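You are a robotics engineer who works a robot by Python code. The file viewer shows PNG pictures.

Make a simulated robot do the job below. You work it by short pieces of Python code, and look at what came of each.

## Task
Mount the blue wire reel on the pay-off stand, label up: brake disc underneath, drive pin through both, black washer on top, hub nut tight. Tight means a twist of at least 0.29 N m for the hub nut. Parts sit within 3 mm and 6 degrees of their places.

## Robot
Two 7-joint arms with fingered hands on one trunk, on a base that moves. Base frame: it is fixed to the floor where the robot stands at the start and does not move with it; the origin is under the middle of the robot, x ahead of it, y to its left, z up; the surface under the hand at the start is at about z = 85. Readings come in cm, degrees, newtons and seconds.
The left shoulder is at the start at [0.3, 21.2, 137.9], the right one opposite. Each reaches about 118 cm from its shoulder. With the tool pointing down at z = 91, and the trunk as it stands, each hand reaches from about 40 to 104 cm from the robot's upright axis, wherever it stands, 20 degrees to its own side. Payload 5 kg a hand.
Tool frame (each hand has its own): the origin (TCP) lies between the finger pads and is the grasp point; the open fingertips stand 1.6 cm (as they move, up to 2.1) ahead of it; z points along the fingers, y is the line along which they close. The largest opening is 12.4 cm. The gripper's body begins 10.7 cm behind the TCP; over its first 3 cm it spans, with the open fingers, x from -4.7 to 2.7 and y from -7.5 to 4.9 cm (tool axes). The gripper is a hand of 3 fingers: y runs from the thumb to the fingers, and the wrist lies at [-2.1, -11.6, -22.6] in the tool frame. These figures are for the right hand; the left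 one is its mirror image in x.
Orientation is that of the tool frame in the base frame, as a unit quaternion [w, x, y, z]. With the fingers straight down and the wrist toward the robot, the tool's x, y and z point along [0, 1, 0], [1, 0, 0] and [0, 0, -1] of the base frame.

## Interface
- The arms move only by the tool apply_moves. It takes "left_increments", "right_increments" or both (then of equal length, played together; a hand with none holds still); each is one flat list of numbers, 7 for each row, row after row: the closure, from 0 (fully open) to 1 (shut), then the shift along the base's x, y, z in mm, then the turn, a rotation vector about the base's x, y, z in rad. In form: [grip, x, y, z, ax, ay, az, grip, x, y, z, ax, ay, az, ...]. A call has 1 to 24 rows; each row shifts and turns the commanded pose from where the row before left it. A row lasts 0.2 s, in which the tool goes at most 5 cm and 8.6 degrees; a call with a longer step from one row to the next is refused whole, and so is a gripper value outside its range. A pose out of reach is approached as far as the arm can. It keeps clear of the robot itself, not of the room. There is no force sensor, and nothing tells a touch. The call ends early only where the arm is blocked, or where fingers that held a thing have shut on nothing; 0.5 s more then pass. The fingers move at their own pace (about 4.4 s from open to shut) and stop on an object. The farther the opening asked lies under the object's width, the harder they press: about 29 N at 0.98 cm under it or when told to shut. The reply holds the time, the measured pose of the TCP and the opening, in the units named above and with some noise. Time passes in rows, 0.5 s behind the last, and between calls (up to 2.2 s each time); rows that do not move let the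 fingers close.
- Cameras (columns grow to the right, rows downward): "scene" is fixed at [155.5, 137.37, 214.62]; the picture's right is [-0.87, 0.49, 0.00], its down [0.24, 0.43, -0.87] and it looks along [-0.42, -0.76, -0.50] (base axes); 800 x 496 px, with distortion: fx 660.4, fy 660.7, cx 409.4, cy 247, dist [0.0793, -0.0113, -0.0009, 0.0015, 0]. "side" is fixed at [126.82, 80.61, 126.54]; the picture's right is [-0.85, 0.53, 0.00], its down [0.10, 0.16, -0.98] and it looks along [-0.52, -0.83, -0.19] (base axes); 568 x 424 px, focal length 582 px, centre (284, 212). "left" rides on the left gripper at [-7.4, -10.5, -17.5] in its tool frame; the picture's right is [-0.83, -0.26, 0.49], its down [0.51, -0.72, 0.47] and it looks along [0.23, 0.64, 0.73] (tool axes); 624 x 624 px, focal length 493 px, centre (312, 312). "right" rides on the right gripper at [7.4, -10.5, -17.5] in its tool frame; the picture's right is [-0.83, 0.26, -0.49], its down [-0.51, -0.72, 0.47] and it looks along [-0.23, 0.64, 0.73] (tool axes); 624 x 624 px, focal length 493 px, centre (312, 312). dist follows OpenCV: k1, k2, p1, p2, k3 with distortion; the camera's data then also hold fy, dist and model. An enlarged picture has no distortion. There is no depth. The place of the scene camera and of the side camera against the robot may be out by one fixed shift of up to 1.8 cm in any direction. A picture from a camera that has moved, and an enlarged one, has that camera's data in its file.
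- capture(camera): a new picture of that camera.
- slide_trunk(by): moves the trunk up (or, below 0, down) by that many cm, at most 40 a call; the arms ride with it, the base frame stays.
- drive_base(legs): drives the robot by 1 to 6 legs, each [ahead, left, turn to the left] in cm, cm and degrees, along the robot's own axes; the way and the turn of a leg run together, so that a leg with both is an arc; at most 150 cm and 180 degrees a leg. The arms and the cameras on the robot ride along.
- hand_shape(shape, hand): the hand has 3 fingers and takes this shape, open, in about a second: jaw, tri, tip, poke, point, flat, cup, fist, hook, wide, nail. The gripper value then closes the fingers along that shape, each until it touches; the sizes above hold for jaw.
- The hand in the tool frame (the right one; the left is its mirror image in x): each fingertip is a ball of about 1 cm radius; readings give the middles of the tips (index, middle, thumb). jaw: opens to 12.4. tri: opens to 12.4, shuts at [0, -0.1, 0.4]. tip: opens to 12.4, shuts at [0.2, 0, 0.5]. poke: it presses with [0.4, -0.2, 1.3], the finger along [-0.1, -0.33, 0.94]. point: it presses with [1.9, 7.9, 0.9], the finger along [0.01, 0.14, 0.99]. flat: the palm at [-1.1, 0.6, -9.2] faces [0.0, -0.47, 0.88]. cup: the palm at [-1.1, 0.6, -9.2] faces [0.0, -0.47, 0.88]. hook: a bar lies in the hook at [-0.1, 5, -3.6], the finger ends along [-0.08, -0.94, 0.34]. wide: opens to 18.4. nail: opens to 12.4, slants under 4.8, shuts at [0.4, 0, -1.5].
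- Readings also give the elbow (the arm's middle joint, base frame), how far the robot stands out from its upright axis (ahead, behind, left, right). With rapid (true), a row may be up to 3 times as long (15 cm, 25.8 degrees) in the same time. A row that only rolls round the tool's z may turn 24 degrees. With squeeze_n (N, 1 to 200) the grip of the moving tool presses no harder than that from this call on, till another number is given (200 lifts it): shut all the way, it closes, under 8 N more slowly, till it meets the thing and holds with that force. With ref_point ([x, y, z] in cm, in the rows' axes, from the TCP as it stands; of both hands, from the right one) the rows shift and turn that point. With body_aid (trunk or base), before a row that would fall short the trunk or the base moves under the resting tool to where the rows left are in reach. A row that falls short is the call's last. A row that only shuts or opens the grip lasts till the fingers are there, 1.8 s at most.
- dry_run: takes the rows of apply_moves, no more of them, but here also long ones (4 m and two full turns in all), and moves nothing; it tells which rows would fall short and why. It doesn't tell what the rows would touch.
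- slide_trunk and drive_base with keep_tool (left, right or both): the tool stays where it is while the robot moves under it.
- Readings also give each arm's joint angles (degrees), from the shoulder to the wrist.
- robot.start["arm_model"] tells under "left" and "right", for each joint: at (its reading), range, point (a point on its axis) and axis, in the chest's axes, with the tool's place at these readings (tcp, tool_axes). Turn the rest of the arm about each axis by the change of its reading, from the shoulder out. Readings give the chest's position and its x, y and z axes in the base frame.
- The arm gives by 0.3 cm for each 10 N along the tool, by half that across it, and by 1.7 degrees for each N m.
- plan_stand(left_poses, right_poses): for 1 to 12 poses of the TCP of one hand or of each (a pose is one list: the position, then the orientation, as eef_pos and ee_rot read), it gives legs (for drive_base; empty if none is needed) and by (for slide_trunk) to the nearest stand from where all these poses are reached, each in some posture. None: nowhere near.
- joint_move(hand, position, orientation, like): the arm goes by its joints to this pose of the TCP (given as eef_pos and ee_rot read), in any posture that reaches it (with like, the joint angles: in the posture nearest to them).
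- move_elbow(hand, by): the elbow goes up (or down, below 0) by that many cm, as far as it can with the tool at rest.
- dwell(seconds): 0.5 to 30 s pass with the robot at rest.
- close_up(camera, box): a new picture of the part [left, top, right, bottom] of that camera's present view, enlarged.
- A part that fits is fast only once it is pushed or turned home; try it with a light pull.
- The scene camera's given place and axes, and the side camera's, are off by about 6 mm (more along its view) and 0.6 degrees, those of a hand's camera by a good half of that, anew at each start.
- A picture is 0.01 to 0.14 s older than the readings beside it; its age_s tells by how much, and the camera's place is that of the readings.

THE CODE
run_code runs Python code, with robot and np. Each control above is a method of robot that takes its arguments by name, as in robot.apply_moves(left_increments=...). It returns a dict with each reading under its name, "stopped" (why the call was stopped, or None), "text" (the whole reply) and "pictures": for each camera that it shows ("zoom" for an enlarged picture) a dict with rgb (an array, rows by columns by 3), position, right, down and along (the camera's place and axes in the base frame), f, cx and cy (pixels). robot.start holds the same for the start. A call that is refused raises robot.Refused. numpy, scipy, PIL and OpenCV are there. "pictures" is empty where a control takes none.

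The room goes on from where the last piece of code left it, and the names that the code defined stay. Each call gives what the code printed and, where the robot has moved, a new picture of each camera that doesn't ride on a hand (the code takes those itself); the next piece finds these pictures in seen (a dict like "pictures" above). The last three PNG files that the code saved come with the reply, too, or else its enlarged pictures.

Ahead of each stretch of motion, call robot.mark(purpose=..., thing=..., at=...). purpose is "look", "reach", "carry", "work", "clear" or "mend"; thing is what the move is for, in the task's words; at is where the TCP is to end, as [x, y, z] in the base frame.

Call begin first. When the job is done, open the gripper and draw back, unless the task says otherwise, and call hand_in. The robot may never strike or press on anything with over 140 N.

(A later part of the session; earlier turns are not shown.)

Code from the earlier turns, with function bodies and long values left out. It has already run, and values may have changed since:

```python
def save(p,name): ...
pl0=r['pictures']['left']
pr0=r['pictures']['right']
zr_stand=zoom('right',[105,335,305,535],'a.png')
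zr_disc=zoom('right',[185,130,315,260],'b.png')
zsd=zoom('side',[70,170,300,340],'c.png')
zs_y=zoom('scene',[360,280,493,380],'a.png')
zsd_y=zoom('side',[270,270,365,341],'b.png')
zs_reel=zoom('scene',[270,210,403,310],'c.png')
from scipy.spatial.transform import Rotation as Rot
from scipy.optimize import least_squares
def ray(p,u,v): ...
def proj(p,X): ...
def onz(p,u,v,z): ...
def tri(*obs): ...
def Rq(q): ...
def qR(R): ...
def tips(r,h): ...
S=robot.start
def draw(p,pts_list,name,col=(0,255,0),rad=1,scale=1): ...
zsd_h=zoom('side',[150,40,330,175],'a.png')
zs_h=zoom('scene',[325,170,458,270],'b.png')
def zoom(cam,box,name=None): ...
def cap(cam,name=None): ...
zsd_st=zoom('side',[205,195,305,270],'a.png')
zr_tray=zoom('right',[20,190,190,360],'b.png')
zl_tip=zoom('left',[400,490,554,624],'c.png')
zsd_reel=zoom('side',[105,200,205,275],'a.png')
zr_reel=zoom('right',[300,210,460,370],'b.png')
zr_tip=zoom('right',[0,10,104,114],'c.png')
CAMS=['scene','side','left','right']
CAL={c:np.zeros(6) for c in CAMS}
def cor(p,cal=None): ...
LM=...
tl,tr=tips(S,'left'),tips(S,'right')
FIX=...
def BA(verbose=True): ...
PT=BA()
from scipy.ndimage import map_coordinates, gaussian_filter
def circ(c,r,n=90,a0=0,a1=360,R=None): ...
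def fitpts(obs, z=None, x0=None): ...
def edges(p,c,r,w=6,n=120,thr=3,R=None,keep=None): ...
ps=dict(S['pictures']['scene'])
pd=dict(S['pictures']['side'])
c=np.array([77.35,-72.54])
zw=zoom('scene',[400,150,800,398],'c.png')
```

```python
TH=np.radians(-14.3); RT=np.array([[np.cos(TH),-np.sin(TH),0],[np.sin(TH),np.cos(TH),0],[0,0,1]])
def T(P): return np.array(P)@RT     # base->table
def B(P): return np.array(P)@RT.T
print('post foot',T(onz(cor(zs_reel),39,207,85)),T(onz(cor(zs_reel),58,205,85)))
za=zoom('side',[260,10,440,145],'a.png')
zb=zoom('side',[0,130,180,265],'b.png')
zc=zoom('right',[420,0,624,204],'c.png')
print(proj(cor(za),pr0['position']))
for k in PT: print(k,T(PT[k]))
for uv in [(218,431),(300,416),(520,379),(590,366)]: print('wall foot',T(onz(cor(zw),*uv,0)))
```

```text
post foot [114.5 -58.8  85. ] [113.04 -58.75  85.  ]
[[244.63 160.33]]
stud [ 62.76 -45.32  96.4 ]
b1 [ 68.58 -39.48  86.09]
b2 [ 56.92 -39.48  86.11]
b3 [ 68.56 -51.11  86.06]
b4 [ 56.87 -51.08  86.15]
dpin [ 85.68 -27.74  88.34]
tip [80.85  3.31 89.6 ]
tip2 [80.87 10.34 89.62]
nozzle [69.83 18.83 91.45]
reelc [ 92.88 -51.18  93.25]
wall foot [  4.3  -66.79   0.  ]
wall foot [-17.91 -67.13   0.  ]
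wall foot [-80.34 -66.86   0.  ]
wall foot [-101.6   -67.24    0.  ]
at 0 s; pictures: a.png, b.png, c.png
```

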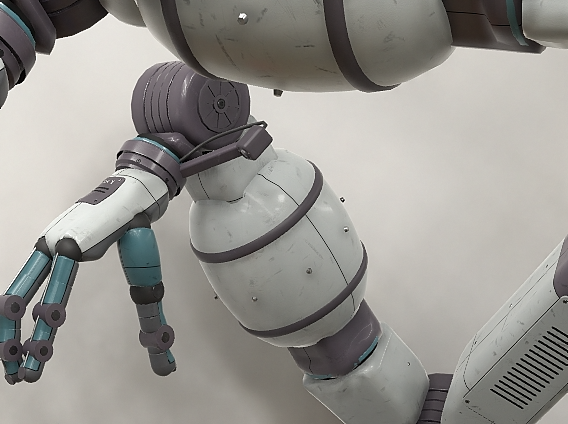

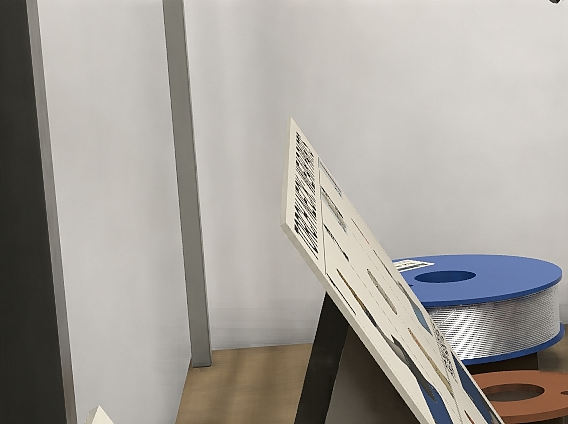

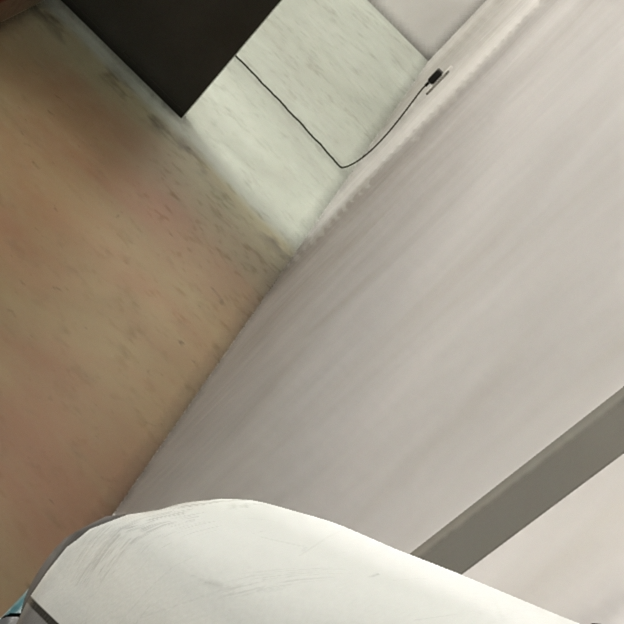

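```python
AM=S['arm_model']
def fk(h,q,full=False):
    m=AM[h]; R=np.eye(3); t=np.zeros(3); pts=[]
    for i in range(7):
        p=np.array(m['point'][i]); a=np.array(m['axis'][i]); a=a/np.linalg.norm(a)
        pts.append(R@p+t)
        Ri=Rot.from_rotvec(a*np.radians(q[i]-m['at'][i])).as_matrix()
        t=t+R@(p-Ri@p); R=R@Ri
    P=R@np.array(m['tcp'])+t; Rt=R@np.array(m['tool_axes']).T
    return (P,Rt,np.array(pts)) if full else (P,Rt)
def Rz(a): return Rot.from_euler('z',a,degrees=True).as_matrix()
R_DOWN=np.array([[0,1,0],[1,0,0],[0,0,-1.]]).T
def down(az): return Rz(az-14.3)@R_DOWN      # az: table azimuth of thumb->fingers
def sidegrip(az,tilt=25):                    # az: table azimuth of the hand about the reel
    t=np.radians(tilt); o=np.array([1,0,0.]); z=-o*np.cos(t)+np.array([0,0,-np.sin(t)]); y=o*np.sin(t)+np.array([0,0,-np.cos(t)])
    return Rz(az-14.3)@np.stack([np.cross(y,z),y,z],1)
def pol(r,az,z=0): a=np.radians(az-14.3); return np.array([r*np.cos(a),r*np.sin(a),z])
def pose(P,R): return [float(x) for x in P]+qR(R)
REEL=np.array([77.35,-72.54,0]); ST=np.array([49.64,-59.41,0]); DISC=np.array([79.83,-50.54,0]); WASH=np.array([95.18,-51.68,0]); NUT=np.array([64.3,0.5,0])
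LP=[pose(REEL+pol(7.4,20,90.75),sidegrip(20)),pose(REEL+pol(11,20,90.75),sidegrip(20)),pose(ST+pol(7.4,20,101),sidegrip(20)),pose(ST+pol(7.4,20,91.4),sidegrip(20))]
RP=[pose(REEL+pol(7.4,190,90.75),sidegrip(190)),pose(ST+pol(7.4,190,101),sidegrip(190)),pose(ST+pol(11,190,91.4),sidegrip(190))]
print(robot.plan_stand(left_poses=LP,right_poses=RP))
def rows_to(P0,R0,P1,R1,n,g):
    dv=(np.array(P1)-P0)*10/n; rv=Rot.from_matrix(R1@R0.T).as_rotvec()/n
    return [float(x) for _ in range(n) for x in [g,*dv,*rv]]
print(robot.dry_run(right_increments=rows_to(np.array(S['right_eef_pos']),Rq(S['right_ee_rot']),DISC+[0,0,95],down(-60),10,0)))
for uv in [(248,84),(590,280),(450,503),(60,295)]: print('tray',T(onz(cor(zr_tray),*uv,88.3)))
for uv in [(548,442),(572,485),(590,440),(618,470)]: print('foot',onz(cor(ps),*uv,0))
```

```text
{'stopped': None, 'text': 'legs: [[30.0, -22.5, 0.0], [0.0, 0.0, -90.0]]\nby: 0.0', 'legs': [[30.0, -22.5, 0.0], [0.0, 0.0, -90.0]], 'by': 0.0, 'pictures': {}}
{'stopped': None, 'text': 'every row is in reach\nright fingertips at the last pose, as now bent (base frame): [[82.6, -57.3, 94.6], [80.2, -58.1, 94.5], [77.9, -43.8, 94.8]]', 'every row is in reach': '', 'right fingertips at the last pose, as now bent (base frame)': [[82.6, -57.3, 94.6], [80.2, -58.1, 94.5], [77.9, -43.8, 94.8]], 'pictures': {}}
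tray [ 71.24 -19.15  88.3 ]
tray [ 74.25 -30.15  88.3 ]
tray [ 65.2 -32.6  88.3]
tray [ 62.23 -21.61  88.3 ]
foot [  2.09 -15.35   0.  ]
foot [8.35 6.85 0.  ]
foot [-14.55  -7.83  -0.  ]
foot [-13.25   9.75  -0.  ]
at 0 s; pictures: scene, side
```

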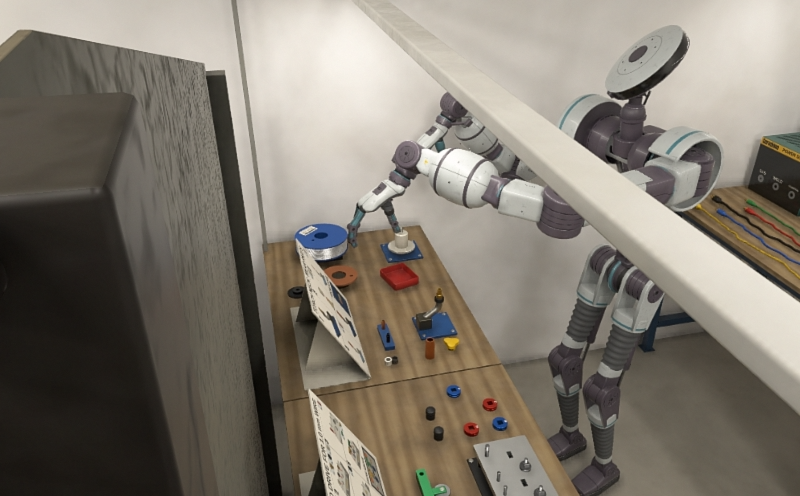

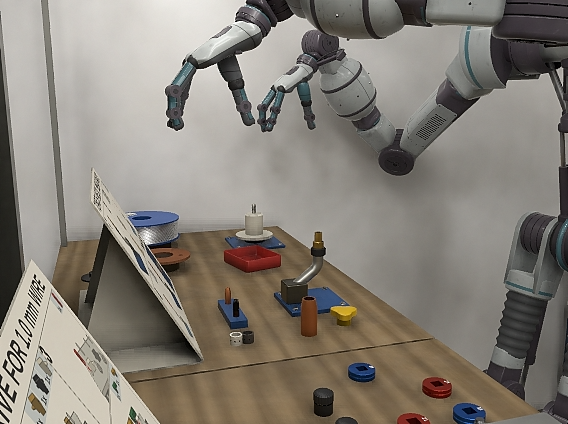

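```python
CH0=np.array(S['chest position'])-[0,0,0]; CHR0=np.array(S['chest axes']).T
def chest_for(u,v,hd,dz=0):
    R=Rz(hd-14.3); return B([u,v,0])+R@CH0+[0,0,dz],R@CHR0
def swivel(h,pts,CR):
    s,e,w=pts[1],pts[3],pts[5]; a=(w-s)/np.linalg.norm(w-s); d=CR.T@np.array([0,0,-1.]); d-=a*(a@d); d/=np.linalg.norm(d)
    o=np.cross(a,d)*(1 if h=='left' else -1); return np.degrees(np.arctan2((e-s)@o,(e-s)@d))
def ik(h,P,R,ch,q0,sw=None):
    CP,CR=ch; Pc=CR.T@(np.array(P)-CP); Rc=CR.T@R; rg=np.array(AM[h]['range'])
    def res(q):
        p,r,pts=fk(h,q,True); o=list(p-Pc)+list(Rot.from_matrix(r@Rc.T).as_rotvec()*30)
        o+= [(swivel(h,pts,CR)-sw)*0.01] if sw is not None else list((q-q0)*0.002)
        return o
    s=least_squares(res,np.clip(q0,rg[:,0]+1.1,rg[:,1]-1.1),bounds=(rg[:,0]+1,rg[:,1]-1),max_nfev=40)
    p,r,pts=fk(h,s.x,True)
    return s.x,np.linalg.norm(s.fun[:6]),pts@CR.T+CP,swivel(h,pts,CR)
for h in('left','right'): print(h,swivel(h,fk(h,S[h+'_joint angles'],True)[2],CHR0))
def show(h,seq,ch,q0,sw):
    q=np.array(q0,float)
    for name,P,R in seq:
        q,e,pts,s=ik(h,P,R,ch,q,sw)
        print(f'{h[0]} {name:10s} err {e:4.1f} q',np.round(q).astype(int),'sw',int(s),'elb',np.round(T(pts[3])).astype(int),'wr',np.round(T(pts[5])).astype(int))
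LS=[('rot0',REEL+pol(6.1,70,91.5),down(70)),('rot1',REEL+pol(6.1,5,91.5),down(5)),('rot2',REEL+pol(6.1,-60,91.5),down(-60))]
LS2=[('pre',REEL+pol(11,20,90.75),sidegrip(20)),('grip',REEL+pol(7.4,20,90.75),sidegrip(20)),('over',ST+pol(7.4,20,101),sidegrip(20)),('set',ST+pol(7.4,20,91.4),sidegrip(20))]
LS3=[('wash',WASH+[0,0,86.5],down(-20)),('nut',NUT+[0,0,87],down(0))]
RS=[('grip',REEL+pol(7.4,190,90.75),sidegrip(190)),('over',ST+pol(7.4,190,101),sidegrip(190)),('out',ST+pol(11,190,91.4),sidegrip(190))]
for st in [(26,-5,-65),(26,0,-60)]:
    print(st); ch=chest_for(*st)
    show('left',LS,ch,[50,20,-20,60,0,-40,0],40); show('left',LS2,ch,[50,20,-20,60,0,-70,0],40); show('left',LS3,ch,[50,20,-20,60,0,-40,0],40)
    show('right',RS,ch,[50,20,20,60,0,-70,0],50)
```

```text
left 84.53266639486449
right 37.7846201917914
(26, -5, -65)
l rot0       err  0.0 q [  47   -7   30   75  -65 -114   92] sw -25 elb [ 55 -28 104] wr [ 89 -56 114]
l rot1       err  0.0 q [  37   32  -20   87    2 -100   76] sw 39 elb [ 78  -7 104] wr [ 87 -50 114]
l rot2       err  0.0 q [ 34  35 -14  87  30 -71  15] sw 40 elb [ 79  -4 104] wr [ 92 -45 114]
l pre        err  0.0 q [  52   39  -15   43   63 -101   68] sw 39 elb [ 85 -10 114] wr [117 -40 111]
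l grip       err  0.0 q [  48   39  -13   51   64 -101   73] sw 39 elb [ 84  -9 112] wr [114 -41 111]
l over       err  0.0 q [  21   38   -5  112   73 -109  116] sw 40 elb [ 77   4 102] wr [ 84 -35 121]
l set        err  0.0 q [  16   35   -6  107   66 -102  108] sw 39 elb [ 74   6 100] wr [ 84 -35 111]
l wash       err  0.0 q [  2  35  17 104  13 -77  38] sw 40 elb [71 15 99] wr [ 95 -21 109]
l nut        err  3.6 q [-65 -22  38 143  13 -41  33] sw 97 elb [ 13  35 121] wr [ 52  20 107]
r grip       err  0.0 q [ 58   0 -67  72  53 -68 165] sw 49 elb [ 26 -48 109] wr [ 70 -53 111]
r over       err  0.0 q [ 37  26 -46 124  51 -92 171] sw 41 elb [  0 -44 101] wr [ 40 -47 121]
r out        err  0.0 q [ 33  34 -52 121  49 -78 167] sw 49 elb [ -7 -43 102] wr [ 36 -48 111]
(26, 0, -60)
l rot0       err  0.0 q [  53   -8   24   61  -60 -114  102] sw -23 elb [ 58 -24 108] wr [ 89 -56 114]
l rot1       err  0.0 q [ 47  25 -28  75   0 -97  76] sw 37 elb [ 76  -7 106] wr [ 87 -50 114]
l rot2       err  0.0 q [ 45  29 -25  76  29 -67  15] sw 40 elb [ 78  -4 107] wr [ 92 -45 114]
l pre        err  0.1 q [ 74  26 -30   9  62 -92  56] sw 39 elb [ 82 -16 124] wr [117 -40 111]
l grip       err  0.0 q [ 63  30 -26  32  64 -96  68] sw 39 elb [ 82 -11 117] wr [114 -41 111]
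l over       err  0.0 q [  34   34  -18  104   72 -106  116] sw 40 elb [ 78   5 104] wr [ 84 -35 121]
l set        err  0.0 q [  28   32  -19   98   66 -100  108] sw 39 elb [ 75   7 101] wr [ 84 -35 111]
l wash       err  0.0 q [ 14  36   2  98  12 -78  42] sw 40 elb [ 73  17 100] wr [ 95 -21 109]
l nut        err  5.5 q [  47   78 -146  143  -28 -101  169] sw -134 elb [ 87  29 127] wr [ 50  22 104]
r grip       err  0.0 q [ 59   5 -62  69  55 -68 161] sw 49 elb [ 26 -45 110] wr [ 70 -53 111]
r over       err  0.0 q [ 40  34 -45 122  57 -86 171] sw 49 elb [ -1 -44 105] wr [ 40 -47 121]
r out        err  0.0 q [ 29  37 -43 118  52 -79 163] sw 50 elb [ -6 -40 102] wr [ 36 -48 111]
at 0 s; pictures: none, as the robot has not moved
```

```python
def spheres(h,pts,P,R):
    s,e,w=pts[1],pts[3],pts[5]; a=(e-w)/np.linalg.norm(e-w); m=1 if h=='right' else -1
    L=[('wrist',w,5.6)]+[('fore',w+a*d,r) for d,r in[(8,5),(14,7.5),(18,8.2),(22,7.5),(29,5.5),(36,6.5)]]+[('elbow',e,8)]
    L+=[('upper',e+(s-e)*t,7.5) for t in(.25,.5,.75)]
    L+=[('cam',P+R@[7.7*m,-11.4,-18.5],2.6),('hand',P+R@[-2.1*m,-7.5,-17.5],4.2),('hand',P+R@[-1*m,-3,-14],3.8),('hand',P+R@[-.5*m,1.5,-11],3.2)]
    return L
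def boxd(p,lo,hi): return np.linalg.norm(np.maximum(0,np.maximum(np.array(lo)-p,p-np.array(hi))))
def obst(Pb):
    p=T(Pb); d={'wall':p[1]+67,'post':boxd(p,[113,-62,85],[115,-58.7,200]),'table':boxd(p,[49.9,-65,80],[115,200,85]),
      'torch':boxd(p,[58,-3,85],[73,12,99]),'nozzle':boxd(p,[68.5,17.5,85],[71.2,20.2,91.5]),'tray':boxd(p,[62,-33,85],[74.5,-19,88.3]),'cab':boxd(p,[116,-20,0],[160,200,200])}
    a=np.array([90,85.]);b=np.array([104.4,111.5]); t=np.clip((p[[0,2]]-a)@(b-a)/((b-a)@(b-a)),0,1); c=a+t*(b-a)
    d['poster']=np.linalg.norm(p-[c[0],np.clip(p[1],-17.6,24.6),c[1]])
    return d
def clear(h,pts,P,R):
    best={}
    for n,c,r in spheres(h,pts,np.array(P),R):
        for k,d in obst(c).items():
            if k not in best or d-r<best[k][0]: best[k]=(d-r,n)
    o=sorted(best.items(),key=lambda x:x[1][0])[:2]
    return ' '.join(f'{k}/{n}:{d:.1f}' for k,(d,n) in o)
def show(h,seq,ch,q0,sw):
    q=np.array(q0,float); out=[]
    for name,P,R in seq:
        q,e,pts,s=ik(h,P,R,ch,q,sw); out.append(q)
        print(f'{h[0]} {name:6s} err {e:3.1f} q',np.round(q).astype(int),'sw',int(s),'elb',np.round(T(pts[3])).astype(int),clear(h,pts,P,R))
    return out
print('cabinet foot',T(onz(cor(pr0),311,60,0)),T(onz(cor(pr0),425,5,0)))
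print('panel top',T(onz(cor(ps),225,70,190)),T(onz(cor(ps),225,70,180)),T(onz(cor(ps),225,70,170)), 'panel edge az',T(onz(cor(pr0),278,113,85)),T(onz(cor(pr0),278,113,80)),T(onz(cor(pr0),340,3,100)),T(onz(cor(pl0),585,108,110)),T(onz(cor(pl0),585,108,105)))
print('torch top',T(tri((cor(zs_y),465,45),(cor(pd),319,233))[0]))
for st in [(26,-5,-65),(27,-12,-70)]:
    print(st); ch=chest_for(*st)
    for sw in (10,50,90,115,140): show('left',LS2,ch,[50,20,-20,60,0,-70,0],sw)
    for sw in (30,60,90): show('right',RS,ch,[50,20,-40,80,-127,70,-15],sw)
```

```text
cabinet foot [303.77  34.94   0.  ] [505.94  33.6    0.  ]
panel top [117.83  77.25 190.  ] [118.36  37.99 180.  ] [118.9   -1.28 170.  ] panel edge az [115.57 -19.    85.  ] [123.13 -16.78  80.  ] [130.22 -14.58 100.  ] [106.11 -13.37 110.  ] [111.52 -14.78 105.  ]
torch top [62.69  4.61 99.39]
(26, -5, -65)
l pre    err 0.0 q [  52   29   14   43   34 -109   60] sw 10 elb [ 81 -15 111] poster/fore:3.6 post/cam:5.8
l grip   err 0.0 q [  48   27   14   51   35 -111   64] sw 10 elb [ 78 -15 108] post/cam:4.3 poster/fore:4.8
l over   err 0.0 q [  21   33    0  112   69 -114  114] sw 33 elb [ 74   2 100] torch/elbow:-6.5 table/elbow:6.8
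l set    err 0.0 q [  16   22    5  107   55 -114  101] sw 23 elb [67  2 95] torch/elbow:-8.0 table/elbow:2.0
l pre    err 0.0 q [ 54  43 -25  43  73 -97  69] sw 49 elb [ 86  -9 116] poster/fore:0.3 cab/fore:5.6
l grip   err 0.0 q [ 50  43 -23  51  74 -97  75] sw 50 elb [ 85  -8 114] poster/fore:0.8 post/cam:4.3
l over   err 0.0 q [  23   46  -12  112   79 -100  118] sw 50 elb [ 81   6 106] torch/elbow:3.3 poster/elbow:9.8
l set    err 0.0 q [ 18  42 -13 107  72 -95 111] sw 50 elb [ 78   8 103] torch/elbow:-1.0 table/hand:6.5
l pre    err 0.0 q [ 69  52 -74  43 110 -82  69] sw 89 elb [ 90  -8 124] poster/fore:1.2 cab/fore:4.0
l grip   err 0.0 q [ 68  54 -74  51 110 -80  74] sw 90 elb [ 90  -6 124] poster/fore:1.3 post/cam:4.3
l over   err 0.0 q [ 64  71 -73 112 100 -66 119] sw 90 elb [ 92   7 129] poster/elbow:13.0 tray/hand:14.5
l set    err 0.0 q [ 52  67 -69 107  94 -62 115] sw 90 elb [ 91   7 123] table/hand:6.5 tray/hand:6.7
l pre    err 0.1 q [ 77  52 -93  43 124 -78  66] sw 104 elb [ 90  -9 127] poster/fore:2.5 cab/fore:3.9
l grip   err 0.0 q [  85   53 -110   51  134  -70   68] sw 114 elb [ 91  -9 130] post/cam:4.3 poster/fore:4.4
l over   err 0.0 q [ 117   65 -137  112  117  -46  111] sw 114 elb [ 93   2 143] tray/hand:14.5 cab/elbow:15.0
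l set    err 0.0 q [  99   64 -127  107  112  -42  109] sw 114 elb [ 93   0 137] table/hand:6.5 tray/hand:6.7
l pre    err 0.0 q [ 74  52 -87  43 119 -79  67] sw 99 elb [ 90  -8 126] poster/fore:2.0 cab/fore:3.9
l grip   err 0.0 q [  98   47 -143   51  160  -64   58] sw 139 elb [ 90 -13 136] post/cam:4.3 table/hand:5.8
l over   err 0.0 q [ 123   62 -146  112  122  -42  107] sw 120 elb [ 93   0 146] tray/hand:14.5 cab/elbow:15.5
l set    err 0.0 q [ 112   57 -146  107  125  -33  101] sw 126 elb [ 92  -5 142] table/hand:6.5 tray/hand:6.7
r grip   err 0.0 q [  48   -6  -51   72 -140   77  -24] sw 29 elb [ 28 -41 104] wall/cam:2.3 table/hand:5.8
r over   err 0.0 q [  30   19  -37  124 -134  100  -16] sw 30 elb [  4 -39  97] wall/cam:8.1 table/hand:16.7
r out    err 0.0 q [  20   22  -35  121 -138   91  -26] sw 29 elb [ -2 -33  95] wall/cam:7.5 table/hand:9.7
r grip   err 0.0 q [  63    2  -75   72 -120   63  -11] sw 60 elb [ 26 -50 112] wall/cam:2.3 table/hand:5.8
r over   err 0.0 q [  52   35  -63  124 -122   79    1] sw 60 elb [ -3 -52 110] wall/elbow:7.0 table/hand:16.7
r out    err 0.0 q [  42   39  -63  121 -128   71   -7] sw 60 elb [ -8 -47 107] wall/cam:7.5 table/hand:9.7
r grip   err 0.0 q [  80    3 -101   72 -101   46   -3] sw 89 elb [ 28 -55 124] wall/cam:2.3 table/hand:5.8
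r over   err 0.0 q [  83   39  -99  124 -115   55   15] sw 90 elb [ -2 -60 128] wall/elbow:-1.4 table/hand:16.7
r out    err 0.0 q [  74   42 -101  121 -123   49   11] sw 89 elb [ -5 -58 123] wall/elbow:0.8 table/hand:9.7
(27, -12, -70)
l pre    err 0.0 q [  34   37   19   61   47 -114   66] sw 21 elb [ 82 -14 106] poster/fore:2.4 post/cam:5.8
l grip   err 0.0 q [  31   35   18   67   50 -114   71] sw 23 elb [ 80 -13 104] poster/fore:3.1 post/cam:4.3
l over   err 0.0 q [   5   35   14  123   73 -114  115] sw 37 elb [75  2 99] torch/elbow:-6.3 table/elbow:6.4
l set    err 0.0 q [   2   24   16  117   59 -114  101] sw 28 elb [67  2 95] torch/elbow:-8.0 table/elbow:1.7
l pre    err 0.0 q [  31   50   -4   61   73 -101   74] sw 49 elb [ 87  -8 111] poster/fore:-0.8 cab/fore:4.9
l grip   err 0.0 q [  28   49   -3   67   74 -101   78] sw 50 elb [ 86  -7 110] poster/fore:-0.1 post/cam:4.3
l over   err 0.0 q [   3   46    9  123   79 -103  118] sw 50 elb [ 80   6 105] torch/elbow:1.4 poster/elbow:10.2
l set    err 0.0 q [ -2  42   6 117  71 -97 109] sw 49 elb [ 77   7 102] torch/elbow:-3.1 table/hand:6.5
l pre    err 0.0 q [ 49  67 -54  61 107 -80  74] sw 89 elb [ 93  -5 124] poster/fore:0.2 cab/fore:2.4
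l grip   err 0.0 q [ 47  68 -53  67 107 -78  78] sw 89 elb [ 93  -4 124] poster/fore:0.4 post/cam:4.3
l over   err 0.0 q [  9  80 -19 123  96 -66 119] sw 90 elb [ 92   7 128] poster/elbow:12.7 tray/hand:14.5
l set    err 0.0 q [ 10  74 -28 117  90 -62 115] sw 89 elb [ 91   7 123] table/hand:6.5 tray/hand:6.7
l pre    err 0.0 q [ 77  70 -98  61 127 -70  68] sw 111 elb [ 94  -8 131] cab/fore:2.5 poster/fore:3.7
l grip   err 0.0 q [  84   70 -109   67  130  -65   71] sw 114 elb [ 95  -8 133] post/cam:4.3 cab/fore:4.5
l over   err 0.0 q [ 127   83 -146  123  106  -51  116] sw 107 elb [ 94   4 139] cab/elbow:13.8 tray/hand:14.5
l set    err 0.0 q [ 103   78 -134  117  104  -41  112] sw 115 elb [ 95  -1 137] table/hand:6.5 tray/hand:6.7
l pre    err 0.0 q [ 64  70 -78  61 118 -75  71] sw 101 elb [ 94  -6 128] poster/fore:2.1 cab/fore:2.3
l grip   err 0.0 q [ 101   66 -137   67  144  -60   65] sw 128 elb [ 95 -11 137] post/cam:4.3 cab/fore:5.3
l over   err 0.0 q [ 127   83 -146  123  106  -51  116] sw 107 elb [ 94   3 139] cab/elbow:13.8 tray/hand:14.5
l set    err 0.0 q [ 113   76 -146  117  107  -37  110] sw 119 elb [ 95  -3 139] table/hand:6.5 tray/hand:6.7
r grip   err 0.0 q [  45   -8  -58   78 -142   78  -18] sw 30 elb [ 27 -45 102] wall/cam:2.3 table/hand:5.8
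r over   err 0.0 q [  30   17  -46  129 -137  101  -11] sw 30 elb [  4 -43  96] wall/cam:8.1 table/hand:16.7
r out    err 0.0 q [  20   22  -45  126 -141   91  -21] sw 29 elb [ -3 -37  94] wall/cam:7.5 table/hand:9.7
r grip   err 0.0 q [  62   -2  -80   78 -124   64   -4] sw 60 elb [ 26 -55 111] wall/cam:2.3 table/hand:5.8
r over   err 0.0 q [  54   31  -71  129 -126   80    7] sw 60 elb [ -2 -57 110] wall/elbow:1.8 table/hand:16.7
r out    err 0.0 q [  45   36  -73  126 -133   72    0] sw 59 elb [ -8 -53 106] wall/elbow:6.5 table/hand:9.7
r grip   err 0.0 q [  80   -3 -104   78 -107   46    6] sw 89 elb [ 28 -60 124] wall/elbow:-1.3 table/hand:5.8
r over   err 0.0 q [  84   32 -102  129 -121   56   24] sw 90 elb [  0 -66 128] wall/elbow:-7.0 table/hand:16.7
r out    err 0.0 q [  76   36 -107  126 -131   51   20] sw 90 elb [ -3 -64 123] wall/elbow:-4.8 table/hand:9.7
at 0 s; pictures: none, as the robot has not moved
```

```python
def sidepose(C,az,tilt,zb,rf=8.7):
    # fingers' tip centres under the reel (bottom at zb) at radius rf, thumb on top
    R=sidegrip(az,tilt); half=7.5/np.cos(np.radians(tilt))/2
    F=np.array([C[0],C[1],0])+pol(rf,az,zb-1)
    return F-R@np.array([0,half,0.6]),R
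R2=REEL+B([0,2,0])
ch=chest_for(26,-3,-68)
for sw in (60,90,115):
    show('left',[(f'rot{a}',REEL+pol(6.1,a,92),down(a)) for a in(50,35,20,-40,-95,-110)],ch,[60,50,-70,80,60,-70,60],sw)
    show('left',[('grip',*sidepose(R2,10,35,87.75)),('over',*sidepose(ST,10,35,98)),('set',*sidepose(ST,10,35,88.45))],ch,[60,50,-70,80,100,-70,60],sw)
    show('left',[(f'wash{a}',WASH+[0,0,86.5],down(a)) for a in(20,0,-20)]+[(f'nut{a}',NUT+[0,0,87],down(a)) for a in(-60,-100,-140,-180)],ch,[60,50,-70,80,60,-70,60],sw)
    show('left',[(f'turn{a}',ST+[0,0,98],down(a)) for a in range(20,-260,-40)],ch,[60,50,-70,80,60,-70,60],sw)
for sw in (30,60):
    show('right',[('disc',DISC+[0,0,88],down(-70)),('over',ST+[0,0,98],down(39)),('set',ST+[0,0,88],down(39))],ch,[50,20,-40,80,60,-70,0],sw)
    show('right',[('grip',*sidepose(R2,190,30,87.75)),('over',*sidepose(ST,190,30,98)),('set',*sidepose(ST,190,30,88.45))],ch,[50,20,-40,80,-127,70,-15],sw)
    show('right',[(f'turn{a}',ST+[0,0,98],down(a)) for a in range(100,-180,-40)],ch,[50,20,-40,80,60,-70,-60],sw)
```

```text
[ 45  46 -41 105  94 -90 -68] sw 60 elb [ 85  -5 112] poster/elbow:9.4 torch/elbow:9.9
l turn-220 err 0.0 q [  54   39  -50   97   96 -111  -98] sw 59 elb [ 83 -13 113] wall/wrist:7.0 poster/elbow:11.5
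l rot50  err 0.0 q [  74   50  -83   79   58 -108  146] sw 90 elb [ 89 -11 126] wall/cam:4.2 poster/elbow:12.6
l rot35  err 0.0 q [  73   52  -83   82   51 -102  134] sw 90 elb [ 90 -10 126] wall/cam:3.9 poster/elbow:12.2
l rot20  err 0.0 q [ 72  54 -82  84  45 -96 121] sw 90 elb [ 90  -8 126] wall/cam:4.2 poster/elbow:11.9
l rot-40 err 0.0 q [ 68  60 -78  88  40 -60  70] sw 90 elb [ 91  -3 125] wall/hand:8.1 poster/fore:10.1
l rot-95 err 0.0 q [ 68  59 -76  81  83 -40  -9] sw 90 elb [ 91  -3 126] wall/hand:5.0 poster/fore:8.1
l rot-110 err 0.0 q [ 69  58 -77  78  98 -43 -33] sw 90 elb [ 91  -4 126] wall/hand:5.3 poster/fore:8.1
l grip   err 0.0 q [ 69  56 -74  56  99 -80  73] sw 89 elb [ 91  -6 125] post/cam:3.4 poster/fore:3.8
l over   err 0.0 q [ 73  67 -80 111  94 -74 118] sw 89 elb [ 93   2 130] poster/elbow:13.7 wall/cam:14.1
l set    err 0.0 q [ 62  64 -76 106  87 -69 115] sw 90 elb [ 92   1 125] table/hand:8.4 tray/hand:9.8
l wash20 err 0.0 q [ 26  71 -40 100  34 -89 115] sw 90 elb [ 90  14 122] poster/fore:3.9 cab/hand:8.1
l wash0  err 0.0 q [ 10  72 -25 103  29 -77  99] sw 90 elb [ 89  18 122] poster/hand:3.1 cab/hand:8.1
l wash-20 err 0.0 q [ -5  72 -10 104  29 -63  80] sw 90 elb [ 88  21 122] poster/hand:0.5 cab/hand:8.3
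l nut-60 err 0.0 q [-65  98 -51 140 -69 -82 142] sw -125 elb [ 92  18 137] torch/hand:0.1 nozzle/hand:5.4
l nut-100 err 0.0 q [-65 109 -52 135 -86 -68 128] sw -128 elb [ 93  10 140] torch/hand:-0.4 nozzle/hand:6.1
l nut-140 err 0.0 q [-65 120 -49 134 -99 -50 115] sw -134 elb [ 93   1 142] torch/hand:-0.2 nozzle/hand:6.3
l nut-180 err 0.1 q [ -65  129  -42  136 -105  -28   98] sw -141 elb [ 92  -6 144] torch/hand:0.1 nozzle/hand:6.5
l turn20 err 0.0 q [  87   39 -101  116   67 -114  167] sw 93 elb [ 86 -21 131] wall/cam:8.0 poster/elbow:19.2
l turn-20 err 0.0 q [  81   47  -97  127   41 -106  128] sw 90 elb [ 89 -15 128] poster/elbow:14.8 wall/cam:15.8
l turn-60 err 0.0 q [ 76  58 -93 131  31 -80  89] sw 90 elb [ 92  -5 128] poster/elbow:12.7 cab/elbow:16.4
l turn-100 err 0.0 q [ 70  65 -84 127  47 -51  40] sw 90 elb [ 93   1 128] poster/elbow:12.3 cab/elbow:15.4
l turn-140 err 0.0 q [ 72  64 -83 116  89 -47 -26] sw 90 elb [ 93   0 128] poster/elbow:12.6 cab/elbow:15.5
l turn-180 err 0.0 q [ 78  56 -87 105 112 -66 -73] sw 90 elb [ 91  -7 128] poster/elbow:13.5 wall/wrist:14.0
l turn-220 err 0.0 q [  81   47  -90   97  114  -89 -104] sw 90 elb [ 89 -15 129] wall/wrist:7.0 poster/elbow:15.3
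l rot50  err 0.0 q [  97   47 -120   79   78  -93  152] sw 114 elb [ 89 -15 136] wall/cam:4.2 table/hand:14.8
l rot35  err 0.0 q [  97   49 -121   82   70  -88  142] sw 115 elb [ 90 -14 136] wall/cam:3.9 table/hand:14.8
l rot20  err 0.0 q [  98   50 -122   84   63  -82  131] sw 115 elb [ 90 -13 137] wall/cam:4.2 post/hand:13.7
l rot-40 err 0.0 q [  99   56 -123   88   48  -47   86] sw 114 elb [ 92  -8 137] wall/hand:8.1 post/hand:11.1
l rot-95 err 0.0 q [  97   57 -121   81  103  -23  -10] sw 115 elb [ 92  -8 136] wall/hand:5.0 poster/fore:12.0
l rot-110 err 0.0 q [  97   56 -120   78  125  -28  -43] sw 114 elb [ 92  -8 136] wall/hand:5.3 poster/fore:12.2
l grip   err 0.0 q [  89   55 -113   56  123  -69   69] sw 114 elb [ 92  -9 132] post/cam:3.4 poster/fore:7.2
l over   err 0.0 q [ 118   61 -135  111  109  -53  113] sw 114 elb [ 93  -3 145] wall/cam:14.1 cab/elbow:15.3
l set    err 0.0 q [ 102   60 -128  106  103  -48  113] sw 115 elb [ 93  -5 138] table/hand:8.4 tray/hand:9.8
l wash20 err 0.0 q [  91   75 -121  100   47  -76  131] sw 114 elb [ 94   8 135] poster/fore:4.8 cab/hand:8.1
l wash0  err 0.0 q [  91   80 -120  103   38  -66  116] sw 115 elb [ 93  12 135] poster/hand:3.1 cab/hand:8.1
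l wash-20 err 0.0 q [  86   84 -116  104   32  -52  100] sw 115 elb [ 92  15 135] poster/hand:0.5 cab/hand:8.3
l nut-60 err 0.0 q [-65  98 -51 140 -69 -82 142] sw -125 elb [ 92  18 137] torch/hand:0.1 nozzle/hand:5.4
l nut-100 err 0.0 q [-65 109 -52 135 -86 -68 128] sw -128 elb [ 93  10 140] torch/hand:-0.4 nozzle/hand:6.1
l nut-140 err 0.0 q [-65 120 -49 134 -99 -50 115] sw -134 elb [ 93   1 142] torch/hand:-0.2 nozzle/hand:6.3
l nut-180 err 0.1 q [ -65  129  -42  136 -105  -28   97] sw -141 elb [ 92  -6 144] torch/hand:0.1 nozzle/hand:6.5
l turn20 err 0.0 q [ 102   34 -119  116   76 -101  171] sw 109 elb [ 84 -24 140] wall/cam:8.0 tray/hand:20.4
l turn-20 err 0.0 q [ 108   38 -128  127   53  -89  144] sw 115 elb [ 86 -21 143] wall/cam:15.8 table/hand:20.8
l turn-60 err 0.0 q [ 110   49 -133  131   33  -67  110] sw 115 elb [ 90 -13 143] wall/hand:17.4 cab/elbow:17.8
l turn-100 err 0.0 q [ 113   58 -136  127   38  -35   65] sw 115 elb [ 92  -6 143] cab/elbow:15.8 wall/hand:16.9
l turn-140 err 0.0 q [ 112   57 -133  116  105  -25  -31] sw 115 elb [ 92  -7 143] cab/elbow:15.8 wall/hand:17.1
l turn-180 err 0.0 q [ 108   50 -128  105  134  -49  -86] sw 114 elb [ 90 -12 142] wall/wrist:14.0 cab/elbow:17.5
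l turn-220 err 0.0 q [ 105   41 -124   97  132  -72 -115] sw 114 elb [ 87 -19 142] wall/wrist:7.0 tray/hand:20.6
r disc   err 2.5 q [ 59 -22 -90  70  15 -90  92] sw 57 elb [ 39 -35 112] poster/cam:4.9 table/hand:10.8
r over   err 0.0 q [ 52  11 -53  96  71 -86 -42] sw 42 elb [ 14 -46 106] wall/wrist:7.1 tray/hand:20.6
r set    err 0.0 q [ 40   6 -46  90  60 -87 -54] sw 29 elb [ 15 -39 100] wall/wrist:7.1 table/hand:10.8
r grip   err 0.0 q [  51  -10  -53   67 -142   81  -24] sw 30 elb [ 30 -38 106] wall/cam:4.6 table/hand:6.8
r over   err 0.0 q [  35   15  -40  120 -135  105  -17] sw 30 elb [  6 -38  98] wall/cam:8.5 table/hand:17.5
r set    err 0.0 q [  28   17  -42  114 -140   96  -23] sw 30 elb [  3 -34  96] table/hand:8.3 wall/cam:8.5
r turn100 err 0.0 q [  60   -1  -58   75   83 -114  -96] sw 44 elb [ 25 -47 111] wall/wrist:5.1 tray/hand:20.1
r turn60 err 0.0 q [  49    2  -44   88   70 -103  -64] sw 30 elb [ 20 -42 104] wall/wrist:5.0 tray/hand:20.4
r turn20 err 0.0 q [ 42   7 -44 102  53 -88 -28] sw 29 elb [ 15 -40 101] wall/wrist:10.1 table/hand:20.8
r turn-20 err 0.0 q [ 39   8 -49 112  26 -87  13] sw 29 elb [ 13 -38  99] wall/hand:17.5 table/hand:20.8
r turn-60 err 0.0 q [  39    4  -56  112    1 -103   50] sw 29 elb [ 17 -37  99] wall/hand:16.9 table/fore:20.4
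r turn-100 err 0.0 q [  25  -17  -44  103  -39 -114   58] sw 1 elb [ 28 -21  96] table/fore:15.5 wall/hand:17.1
r turn-140 err 7.9 q [  19  -22  -39   98  -53 -114   85] sw -8 elb [ 30 -15  96] table/fore:13.8 tray/fore:14.8
r disc   err 2.5 q [ 59 -22 -90  69  16 -90  93] sw 58 elb [ 39 -35 112] poster/cam:4.9 table/hand:10.8
r over   err 0.0 q [ 63  17 -69  96  81 -72 -39] sw 60 elb [ 11 -52 113] wall/fore:5.4 tray/hand:20.6
r set    err 0.0 q [ 58  16 -72  90  79 -67 -46] sw 59 elb [ 11 -50 110] wall/fore:6.4 table/hand:10.8
r grip   err 0.0 q [  65   -4  -77   67 -120   68  -12] sw 60 elb [ 28 -47 114] wall/cam:4.6 table/hand:6.8
r over   err 0.0 q [  56   30  -65  120 -120   84   -1] sw 60 elb [ -1 -50 111] wall/cam:8.5 table/hand:17.5
r set    err 0.0 q [  50   31  -69  114 -126   77   -6] sw 59 elb [ -2 -47 108] table/hand:8.3 wall/cam:8.5
r turn100 err 0.0 q [  69    3  -71   75   96 -104  -96] sw 60 elb [ 23 -51 117] wall/fore:4.7 tray/hand:20.1
r turn60 err 0.0 q [ 65  13 -69  88  91 -82 -61] sw 59 elb [ 15 -52 114] wall/fore:4.1 tray/hand:20.4
r turn20 err 0.0 q [ 62  20 -69 102  69 -67 -16] sw 59 elb [  9 -52 112] wall/elbow:7.2 table/hand:20.8
r turn-20 err 0.0 q [ 60  20 -72 112  38 -74  35] sw 59 elb [  9 -51 111] wall/elbow:7.9 table/hand:20.8
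r turn-60 err 0.0 q [ 61  13 -78 112  21 -97  76] sw 60 elb [ 14 -50 111] wall/elbow:8.7 table/hand:20.8
r turn-100 err 0.0 q [  76    5  -92  103   39 -114  124] sw 76 elb [ 23 -53 121] wall/elbow:6.0 table/hand:20.8
r turn-140 err 0.0 q [  88   -4 -103   89   73 -114  166] sw 93 elb [ 30 -52 130] wall/elbow:6.7 table/hand:20.8
at 0 s; pictures: none, as the robot has not moved
```

```python
from scipy.interpolate import PchipInterpolator
from scipy.spatial.transform import Slerp
LAST=S
CMD={h:[np.array(S[h+'_eef_pos'],float),Rq(S[h+'_ee_rot']),0.0] for h in('left','right')}
def status(r,hands=('left','right')):
    global LAST; LAST=r
    print('t',r['time'],'stopped',r['stopped'],'base',r['robot x, y, heading'],'chest',r['chest position'])
    for h in hands:
        P=np.array(r[h+'_eef_pos']);R=Rq(r[h+'_ee_rot']); CR=np.array(r['chest axes']).T
        pc=fk(h,r[h+'_joint angles'],True)[2]; pts=pc@CR.T+np.array(r['chest position'])
        print(h,'T',T(P),'err',P-CMD[h][0],np.degrees(Rot.from_matrix(R@CMD[h][1].T).as_rotvec()),'w',r[h+'_width'],'tips',r[h+'_fingertips'])
        print('   q',r[h+'_joint angles'],'sw',round(swivel(h,pc,CR)),'elb',T(r[h+'_elbow']),clear(h,pts,P,R))
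def ease(n):
    w=np.ones(n)
    if n>=4: w[0]=w[-1]=.5
    if n>=8: w[0]=w[-1]=.35; w[1]=w[-2]=.75
    return np.concatenate([[0],np.cumsum(w)/w.sum()])
def plan(W,v=4.0,w=7.5,n=None):
    # W: {hand:[(P,R,g),...]} with equal numbers of waypoints
    K={h:[tuple(CMD[h])]+list(W[h]) for h in W}; m=len(next(iter(K.values())))
    c=[max(1e-3,*[max(np.linalg.norm(np.array(k[i+1][0])-k[i][0])/v,np.degrees(Rot.from_matrix(k[i+1][1]@k[i][1].T).magnitude())/w) for k in K.values()]) for i in range(m-1)]
    t=np.concatenate([[0],np.cumsum(c)])
    if n is None:
        n=1
        while np.diff(ease(n)).max()*t[-1]>1.0: n+=1
    s=np.clip(ease(n)*t[-1],0,t[-1]); out={}
    for h,k in K.items():
        P=PchipInterpolator(t,np.array([x[0] for x in k],float))(s); R=Slerp(t,Rot.from_matrix([x[1] for x in k]))(s).as_matrix()
        g=[k[min(m-1,max(1,np.searchsorted(t,x-1e-9)))][2] for x in s]
        out[h]=list(zip(P,R,g))
    return out
def rows(seq):
    o=[]
    for (P0,R0,_),(P1,R1,g) in zip(seq[:-1],seq[1:]):
        o+=[float(g),*map(float,(P1-P0)*10),*map(float,Rot.from_matrix(R1@R0.T).as_rotvec())]
    return o
def run(pl,dry=False,quiet=False,**kw):
    a={h+'_increments':rows(s) for h,s in pl.items()}
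    if dry: print(len(next(iter(a.values())))//7,'rows:',robot.dry_run(**a)['text']); return
    r=robot.apply_moves(**a,**kw)
    for h,s in pl.items(): CMD[h]=list(s[-1])
    if r['stopped']: print(r['text'])
    if not quiet: status(r,list(pl))
    else:
        global LAST; LAST=r
    return r
def go(h,*wps,v=4.0,w=7.5,n=None,**kw): return run(plan({h:list(wps)},v,w,n),**kw)
AZD=-75
go('right',(B([60,-33,110]),down(-25),.15),(DISC+[0,0,97],down(AZD),.15),(DISC+[0,0,88],down(AZD),.15),dry=True)
robot.mark(purpose='reach',thing='brake disc',at=[79.8,-50.5,88.2])
r=robot.hand_shape(shape='wide',hand='right'); status(r,['right'])
r=go('right',(B([60,-34,111]),down(-22),.15))
pr1=cap('right','a.png')
```

```text
18 rows: every row is in reach
right fingertips at the last pose, as now bent (base frame): [[80.8, -57.7, 87.6], [78.3, -57.9, 87.5], [79.7, -43.5, 87.8]]
t 0.9 stopped None base [-0.07, 0.2, 0.1] chest [-1.61, 0.03, 138.23]
right T [ 52.04 -45.77 117.62] err [ 0.   -0.01  0.01] [0. 0. 0.] w 18.12 tips [[0.97, 9.93, -1.74], [-1.55, 9.88, -1.68], [0.07, -10.24, -1.78]]
   q [-3.8, 47.9, 49.6, 127.9, 64.9, -101.7, 3.1] sw 38 elb [ 11.7  -57.2  107.81] wall/elbow:1.6 table/elbow:36.6
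t 2.6 stopped None base [-0.07, 0.2, 0.1] chest [-1.59, 0.04, 138.24]
right T [ 59.99 -34.07 111.07] err [-0.02 -0.06  0.07] [ 0.05  0.15 -0.21] w 15.52 tips [[0.9, 8.8, -0.6], [-1.43, 8.79, -0.48], [-0.01, -8.78, -0.72]]
   q [10.1, 54.7, 10.4, 131.3, 33.8, -104.4, 54.8] sw 53 elb [ 20.   -57.77 111.13] wall/elbow:1.7 tray/hand:30.6
at 3 s; pictures: scene, side, a.png
```

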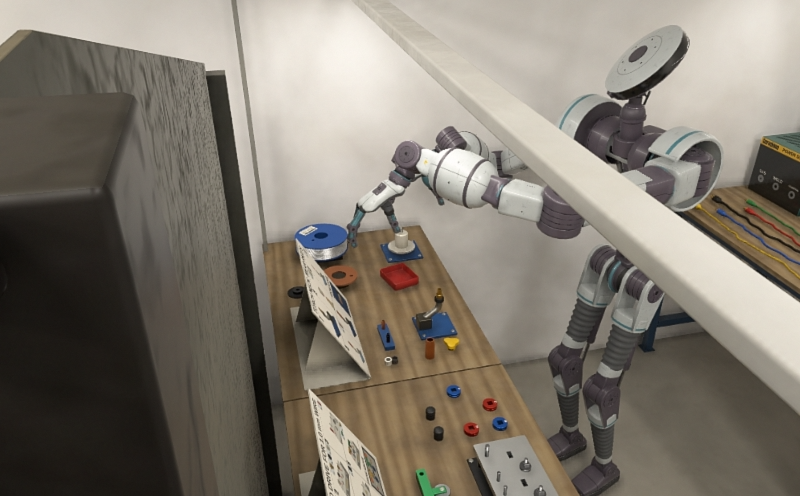

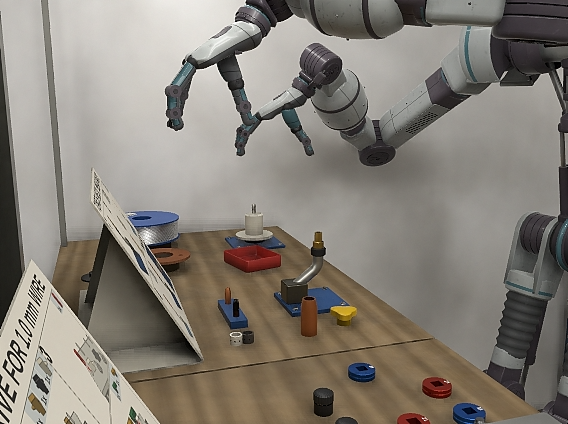

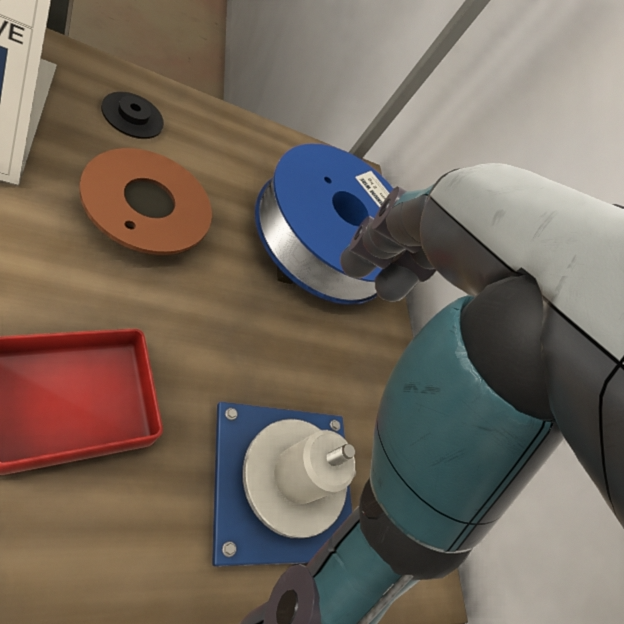

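```python
def jac(h,q):
    p0,r0=fk(h,q); J=np.zeros((6,7))
    for i in range(7):
        d=np.array(q,float); d[i]+=.01; p,r=fk(h,d); J[:3,i]=(p-p0)/.01; J[3:,i]=Rot.from_matrix(r@r0.T).as_rotvec()*30/.01
    return J
def chest_now(r=None):
    r=r or LAST; return np.array(r['chest position']),np.array(r['chest axes']).T
def simmin(h,seq,q,ch,sub=4):
    CP,CR=ch; q=np.array(q,float); out=[]
    for (P0,R0,_),(P1,R1,_) in zip(seq[:-1],seq[1:]):
        for k in range(1,sub+1):
            P=P0+(P1-P0)*k/sub; R=Rot.from_rotvec(Rot.from_matrix(R1@R0.T).as_rotvec()*k/sub).as_matrix()@R0
            for _ in range(2):
                p,r=fk(h,q); e=np.concatenate([CR.T@(P-CP)-p,Rot.from_matrix(CR.T@R@r.T).as_rotvec()*30]); q=q+np.linalg.pinv(jac(h,q))@e
        out.append(q.copy())
    return out
seq=[(np.array(S['right_eef_pos']),Rq(S['right_ee_rot']),0),tuple(CMD['right'])]
q=simmin('right',seq,S['right_joint angles'],chest_now(),20)[-1]; print(q,swivel('right',fk('right',q,True)[2],CHR0))
for sw in (20,30,40,50,60,70,80):
    show('right',[('start',*seq[0][:2])],chest_now(),S['right_joint angles'],sw)
for sw in (20,30,40,50,60,70,80):
    show('right',[('now',*seq[1][:2])],chest_now(),LAST['right_joint angles'],sw)
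zr1_st=zoom('right',[200,390,380,570],'a.png'); zr1_d=zoom('right',[60,85,235,260],'b.png'); zr1_r=zoom('right',[245,135,420,310],'c.png')
```

```text
[  11.56   49.35   12.03  131.39   30.23 -107.27   49.64] 46.51430411041703
r start  err 0.0 q [  10   39   48  128   57 -114   -4] sw 22 elb [ 18 -51 103] wall/fore:8.2 table/elbow:28.7
r start  err 0.0 q [   3   43   48  128   61 -108    0] sw 30 elb [ 15 -54 105] wall/elbow:5.0 table/elbow:32.6
r start  err 0.0 q [  -6   49   50  128   66 -100    4] sw 39 elb [ 11 -58 109] wall/elbow:0.8 table/elbow:37.8
r start  err 0.0 q [-17  54  54 128  70 -91   7] sw 49 elb [  7 -62 114] wall/elbow:-2.8 tray/hand:39.9
r start  err 0.0 q [-30  59  60 128  74 -82  10] sw 59 elb [  5 -65 119] wall/elbow:-5.6 tray/hand:39.9
r start  err 0.0 q [-47  63  69 128  77 -73  13] sw 69 elb [  3 -67 126] wall/elbow:-7.7 tray/hand:39.9
r start  err 0.0 q [-65  65  81 128  80 -65  15] sw 79 elb [  1 -68 132] wall/elbow:-8.8 tray/hand:39.9
r now    err 0.0 q [  17   35   17  131   19 -114   34] sw 29 elb [ 22 -45 100] wall/elbow:13.9 table/elbow:23.6
r now    err 0.0 q [  16   35   17  131   19 -114   35] sw 30 elb [ 22 -46 101] wall/elbow:13.4 table/elbow:23.8
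r now    err 0.0 q [  13   44   14  131   26 -110   44] sw 40 elb [ 21 -51 105] wall/elbow:7.8 table/elbow:26.9
r now    err 0.0 q [  11   52   11  131   32 -106   53] sw 49 elb [ 20 -56 110] wall/elbow:2.8 table/elbow:30.5
r now    err 0.0 q [   8   61    9  131   37 -100   60] sw 59 elb [ 20 -60 115] wall/elbow:-1.2 tray/hand:30.6
r now    err 0.0 q [  5  70   6 131  42 -94  68] sw 69 elb [ 20 -63 122] wall/elbow:-4.2 tray/hand:30.6
r now    err 0.0 q [  2  78   4 131  45 -88  75] sw 80 elb [ 20 -65 128] wall/elbow:-6.2 tray/hand:30.6
at 3 s; pictures: a.png, b.png, c.png
```

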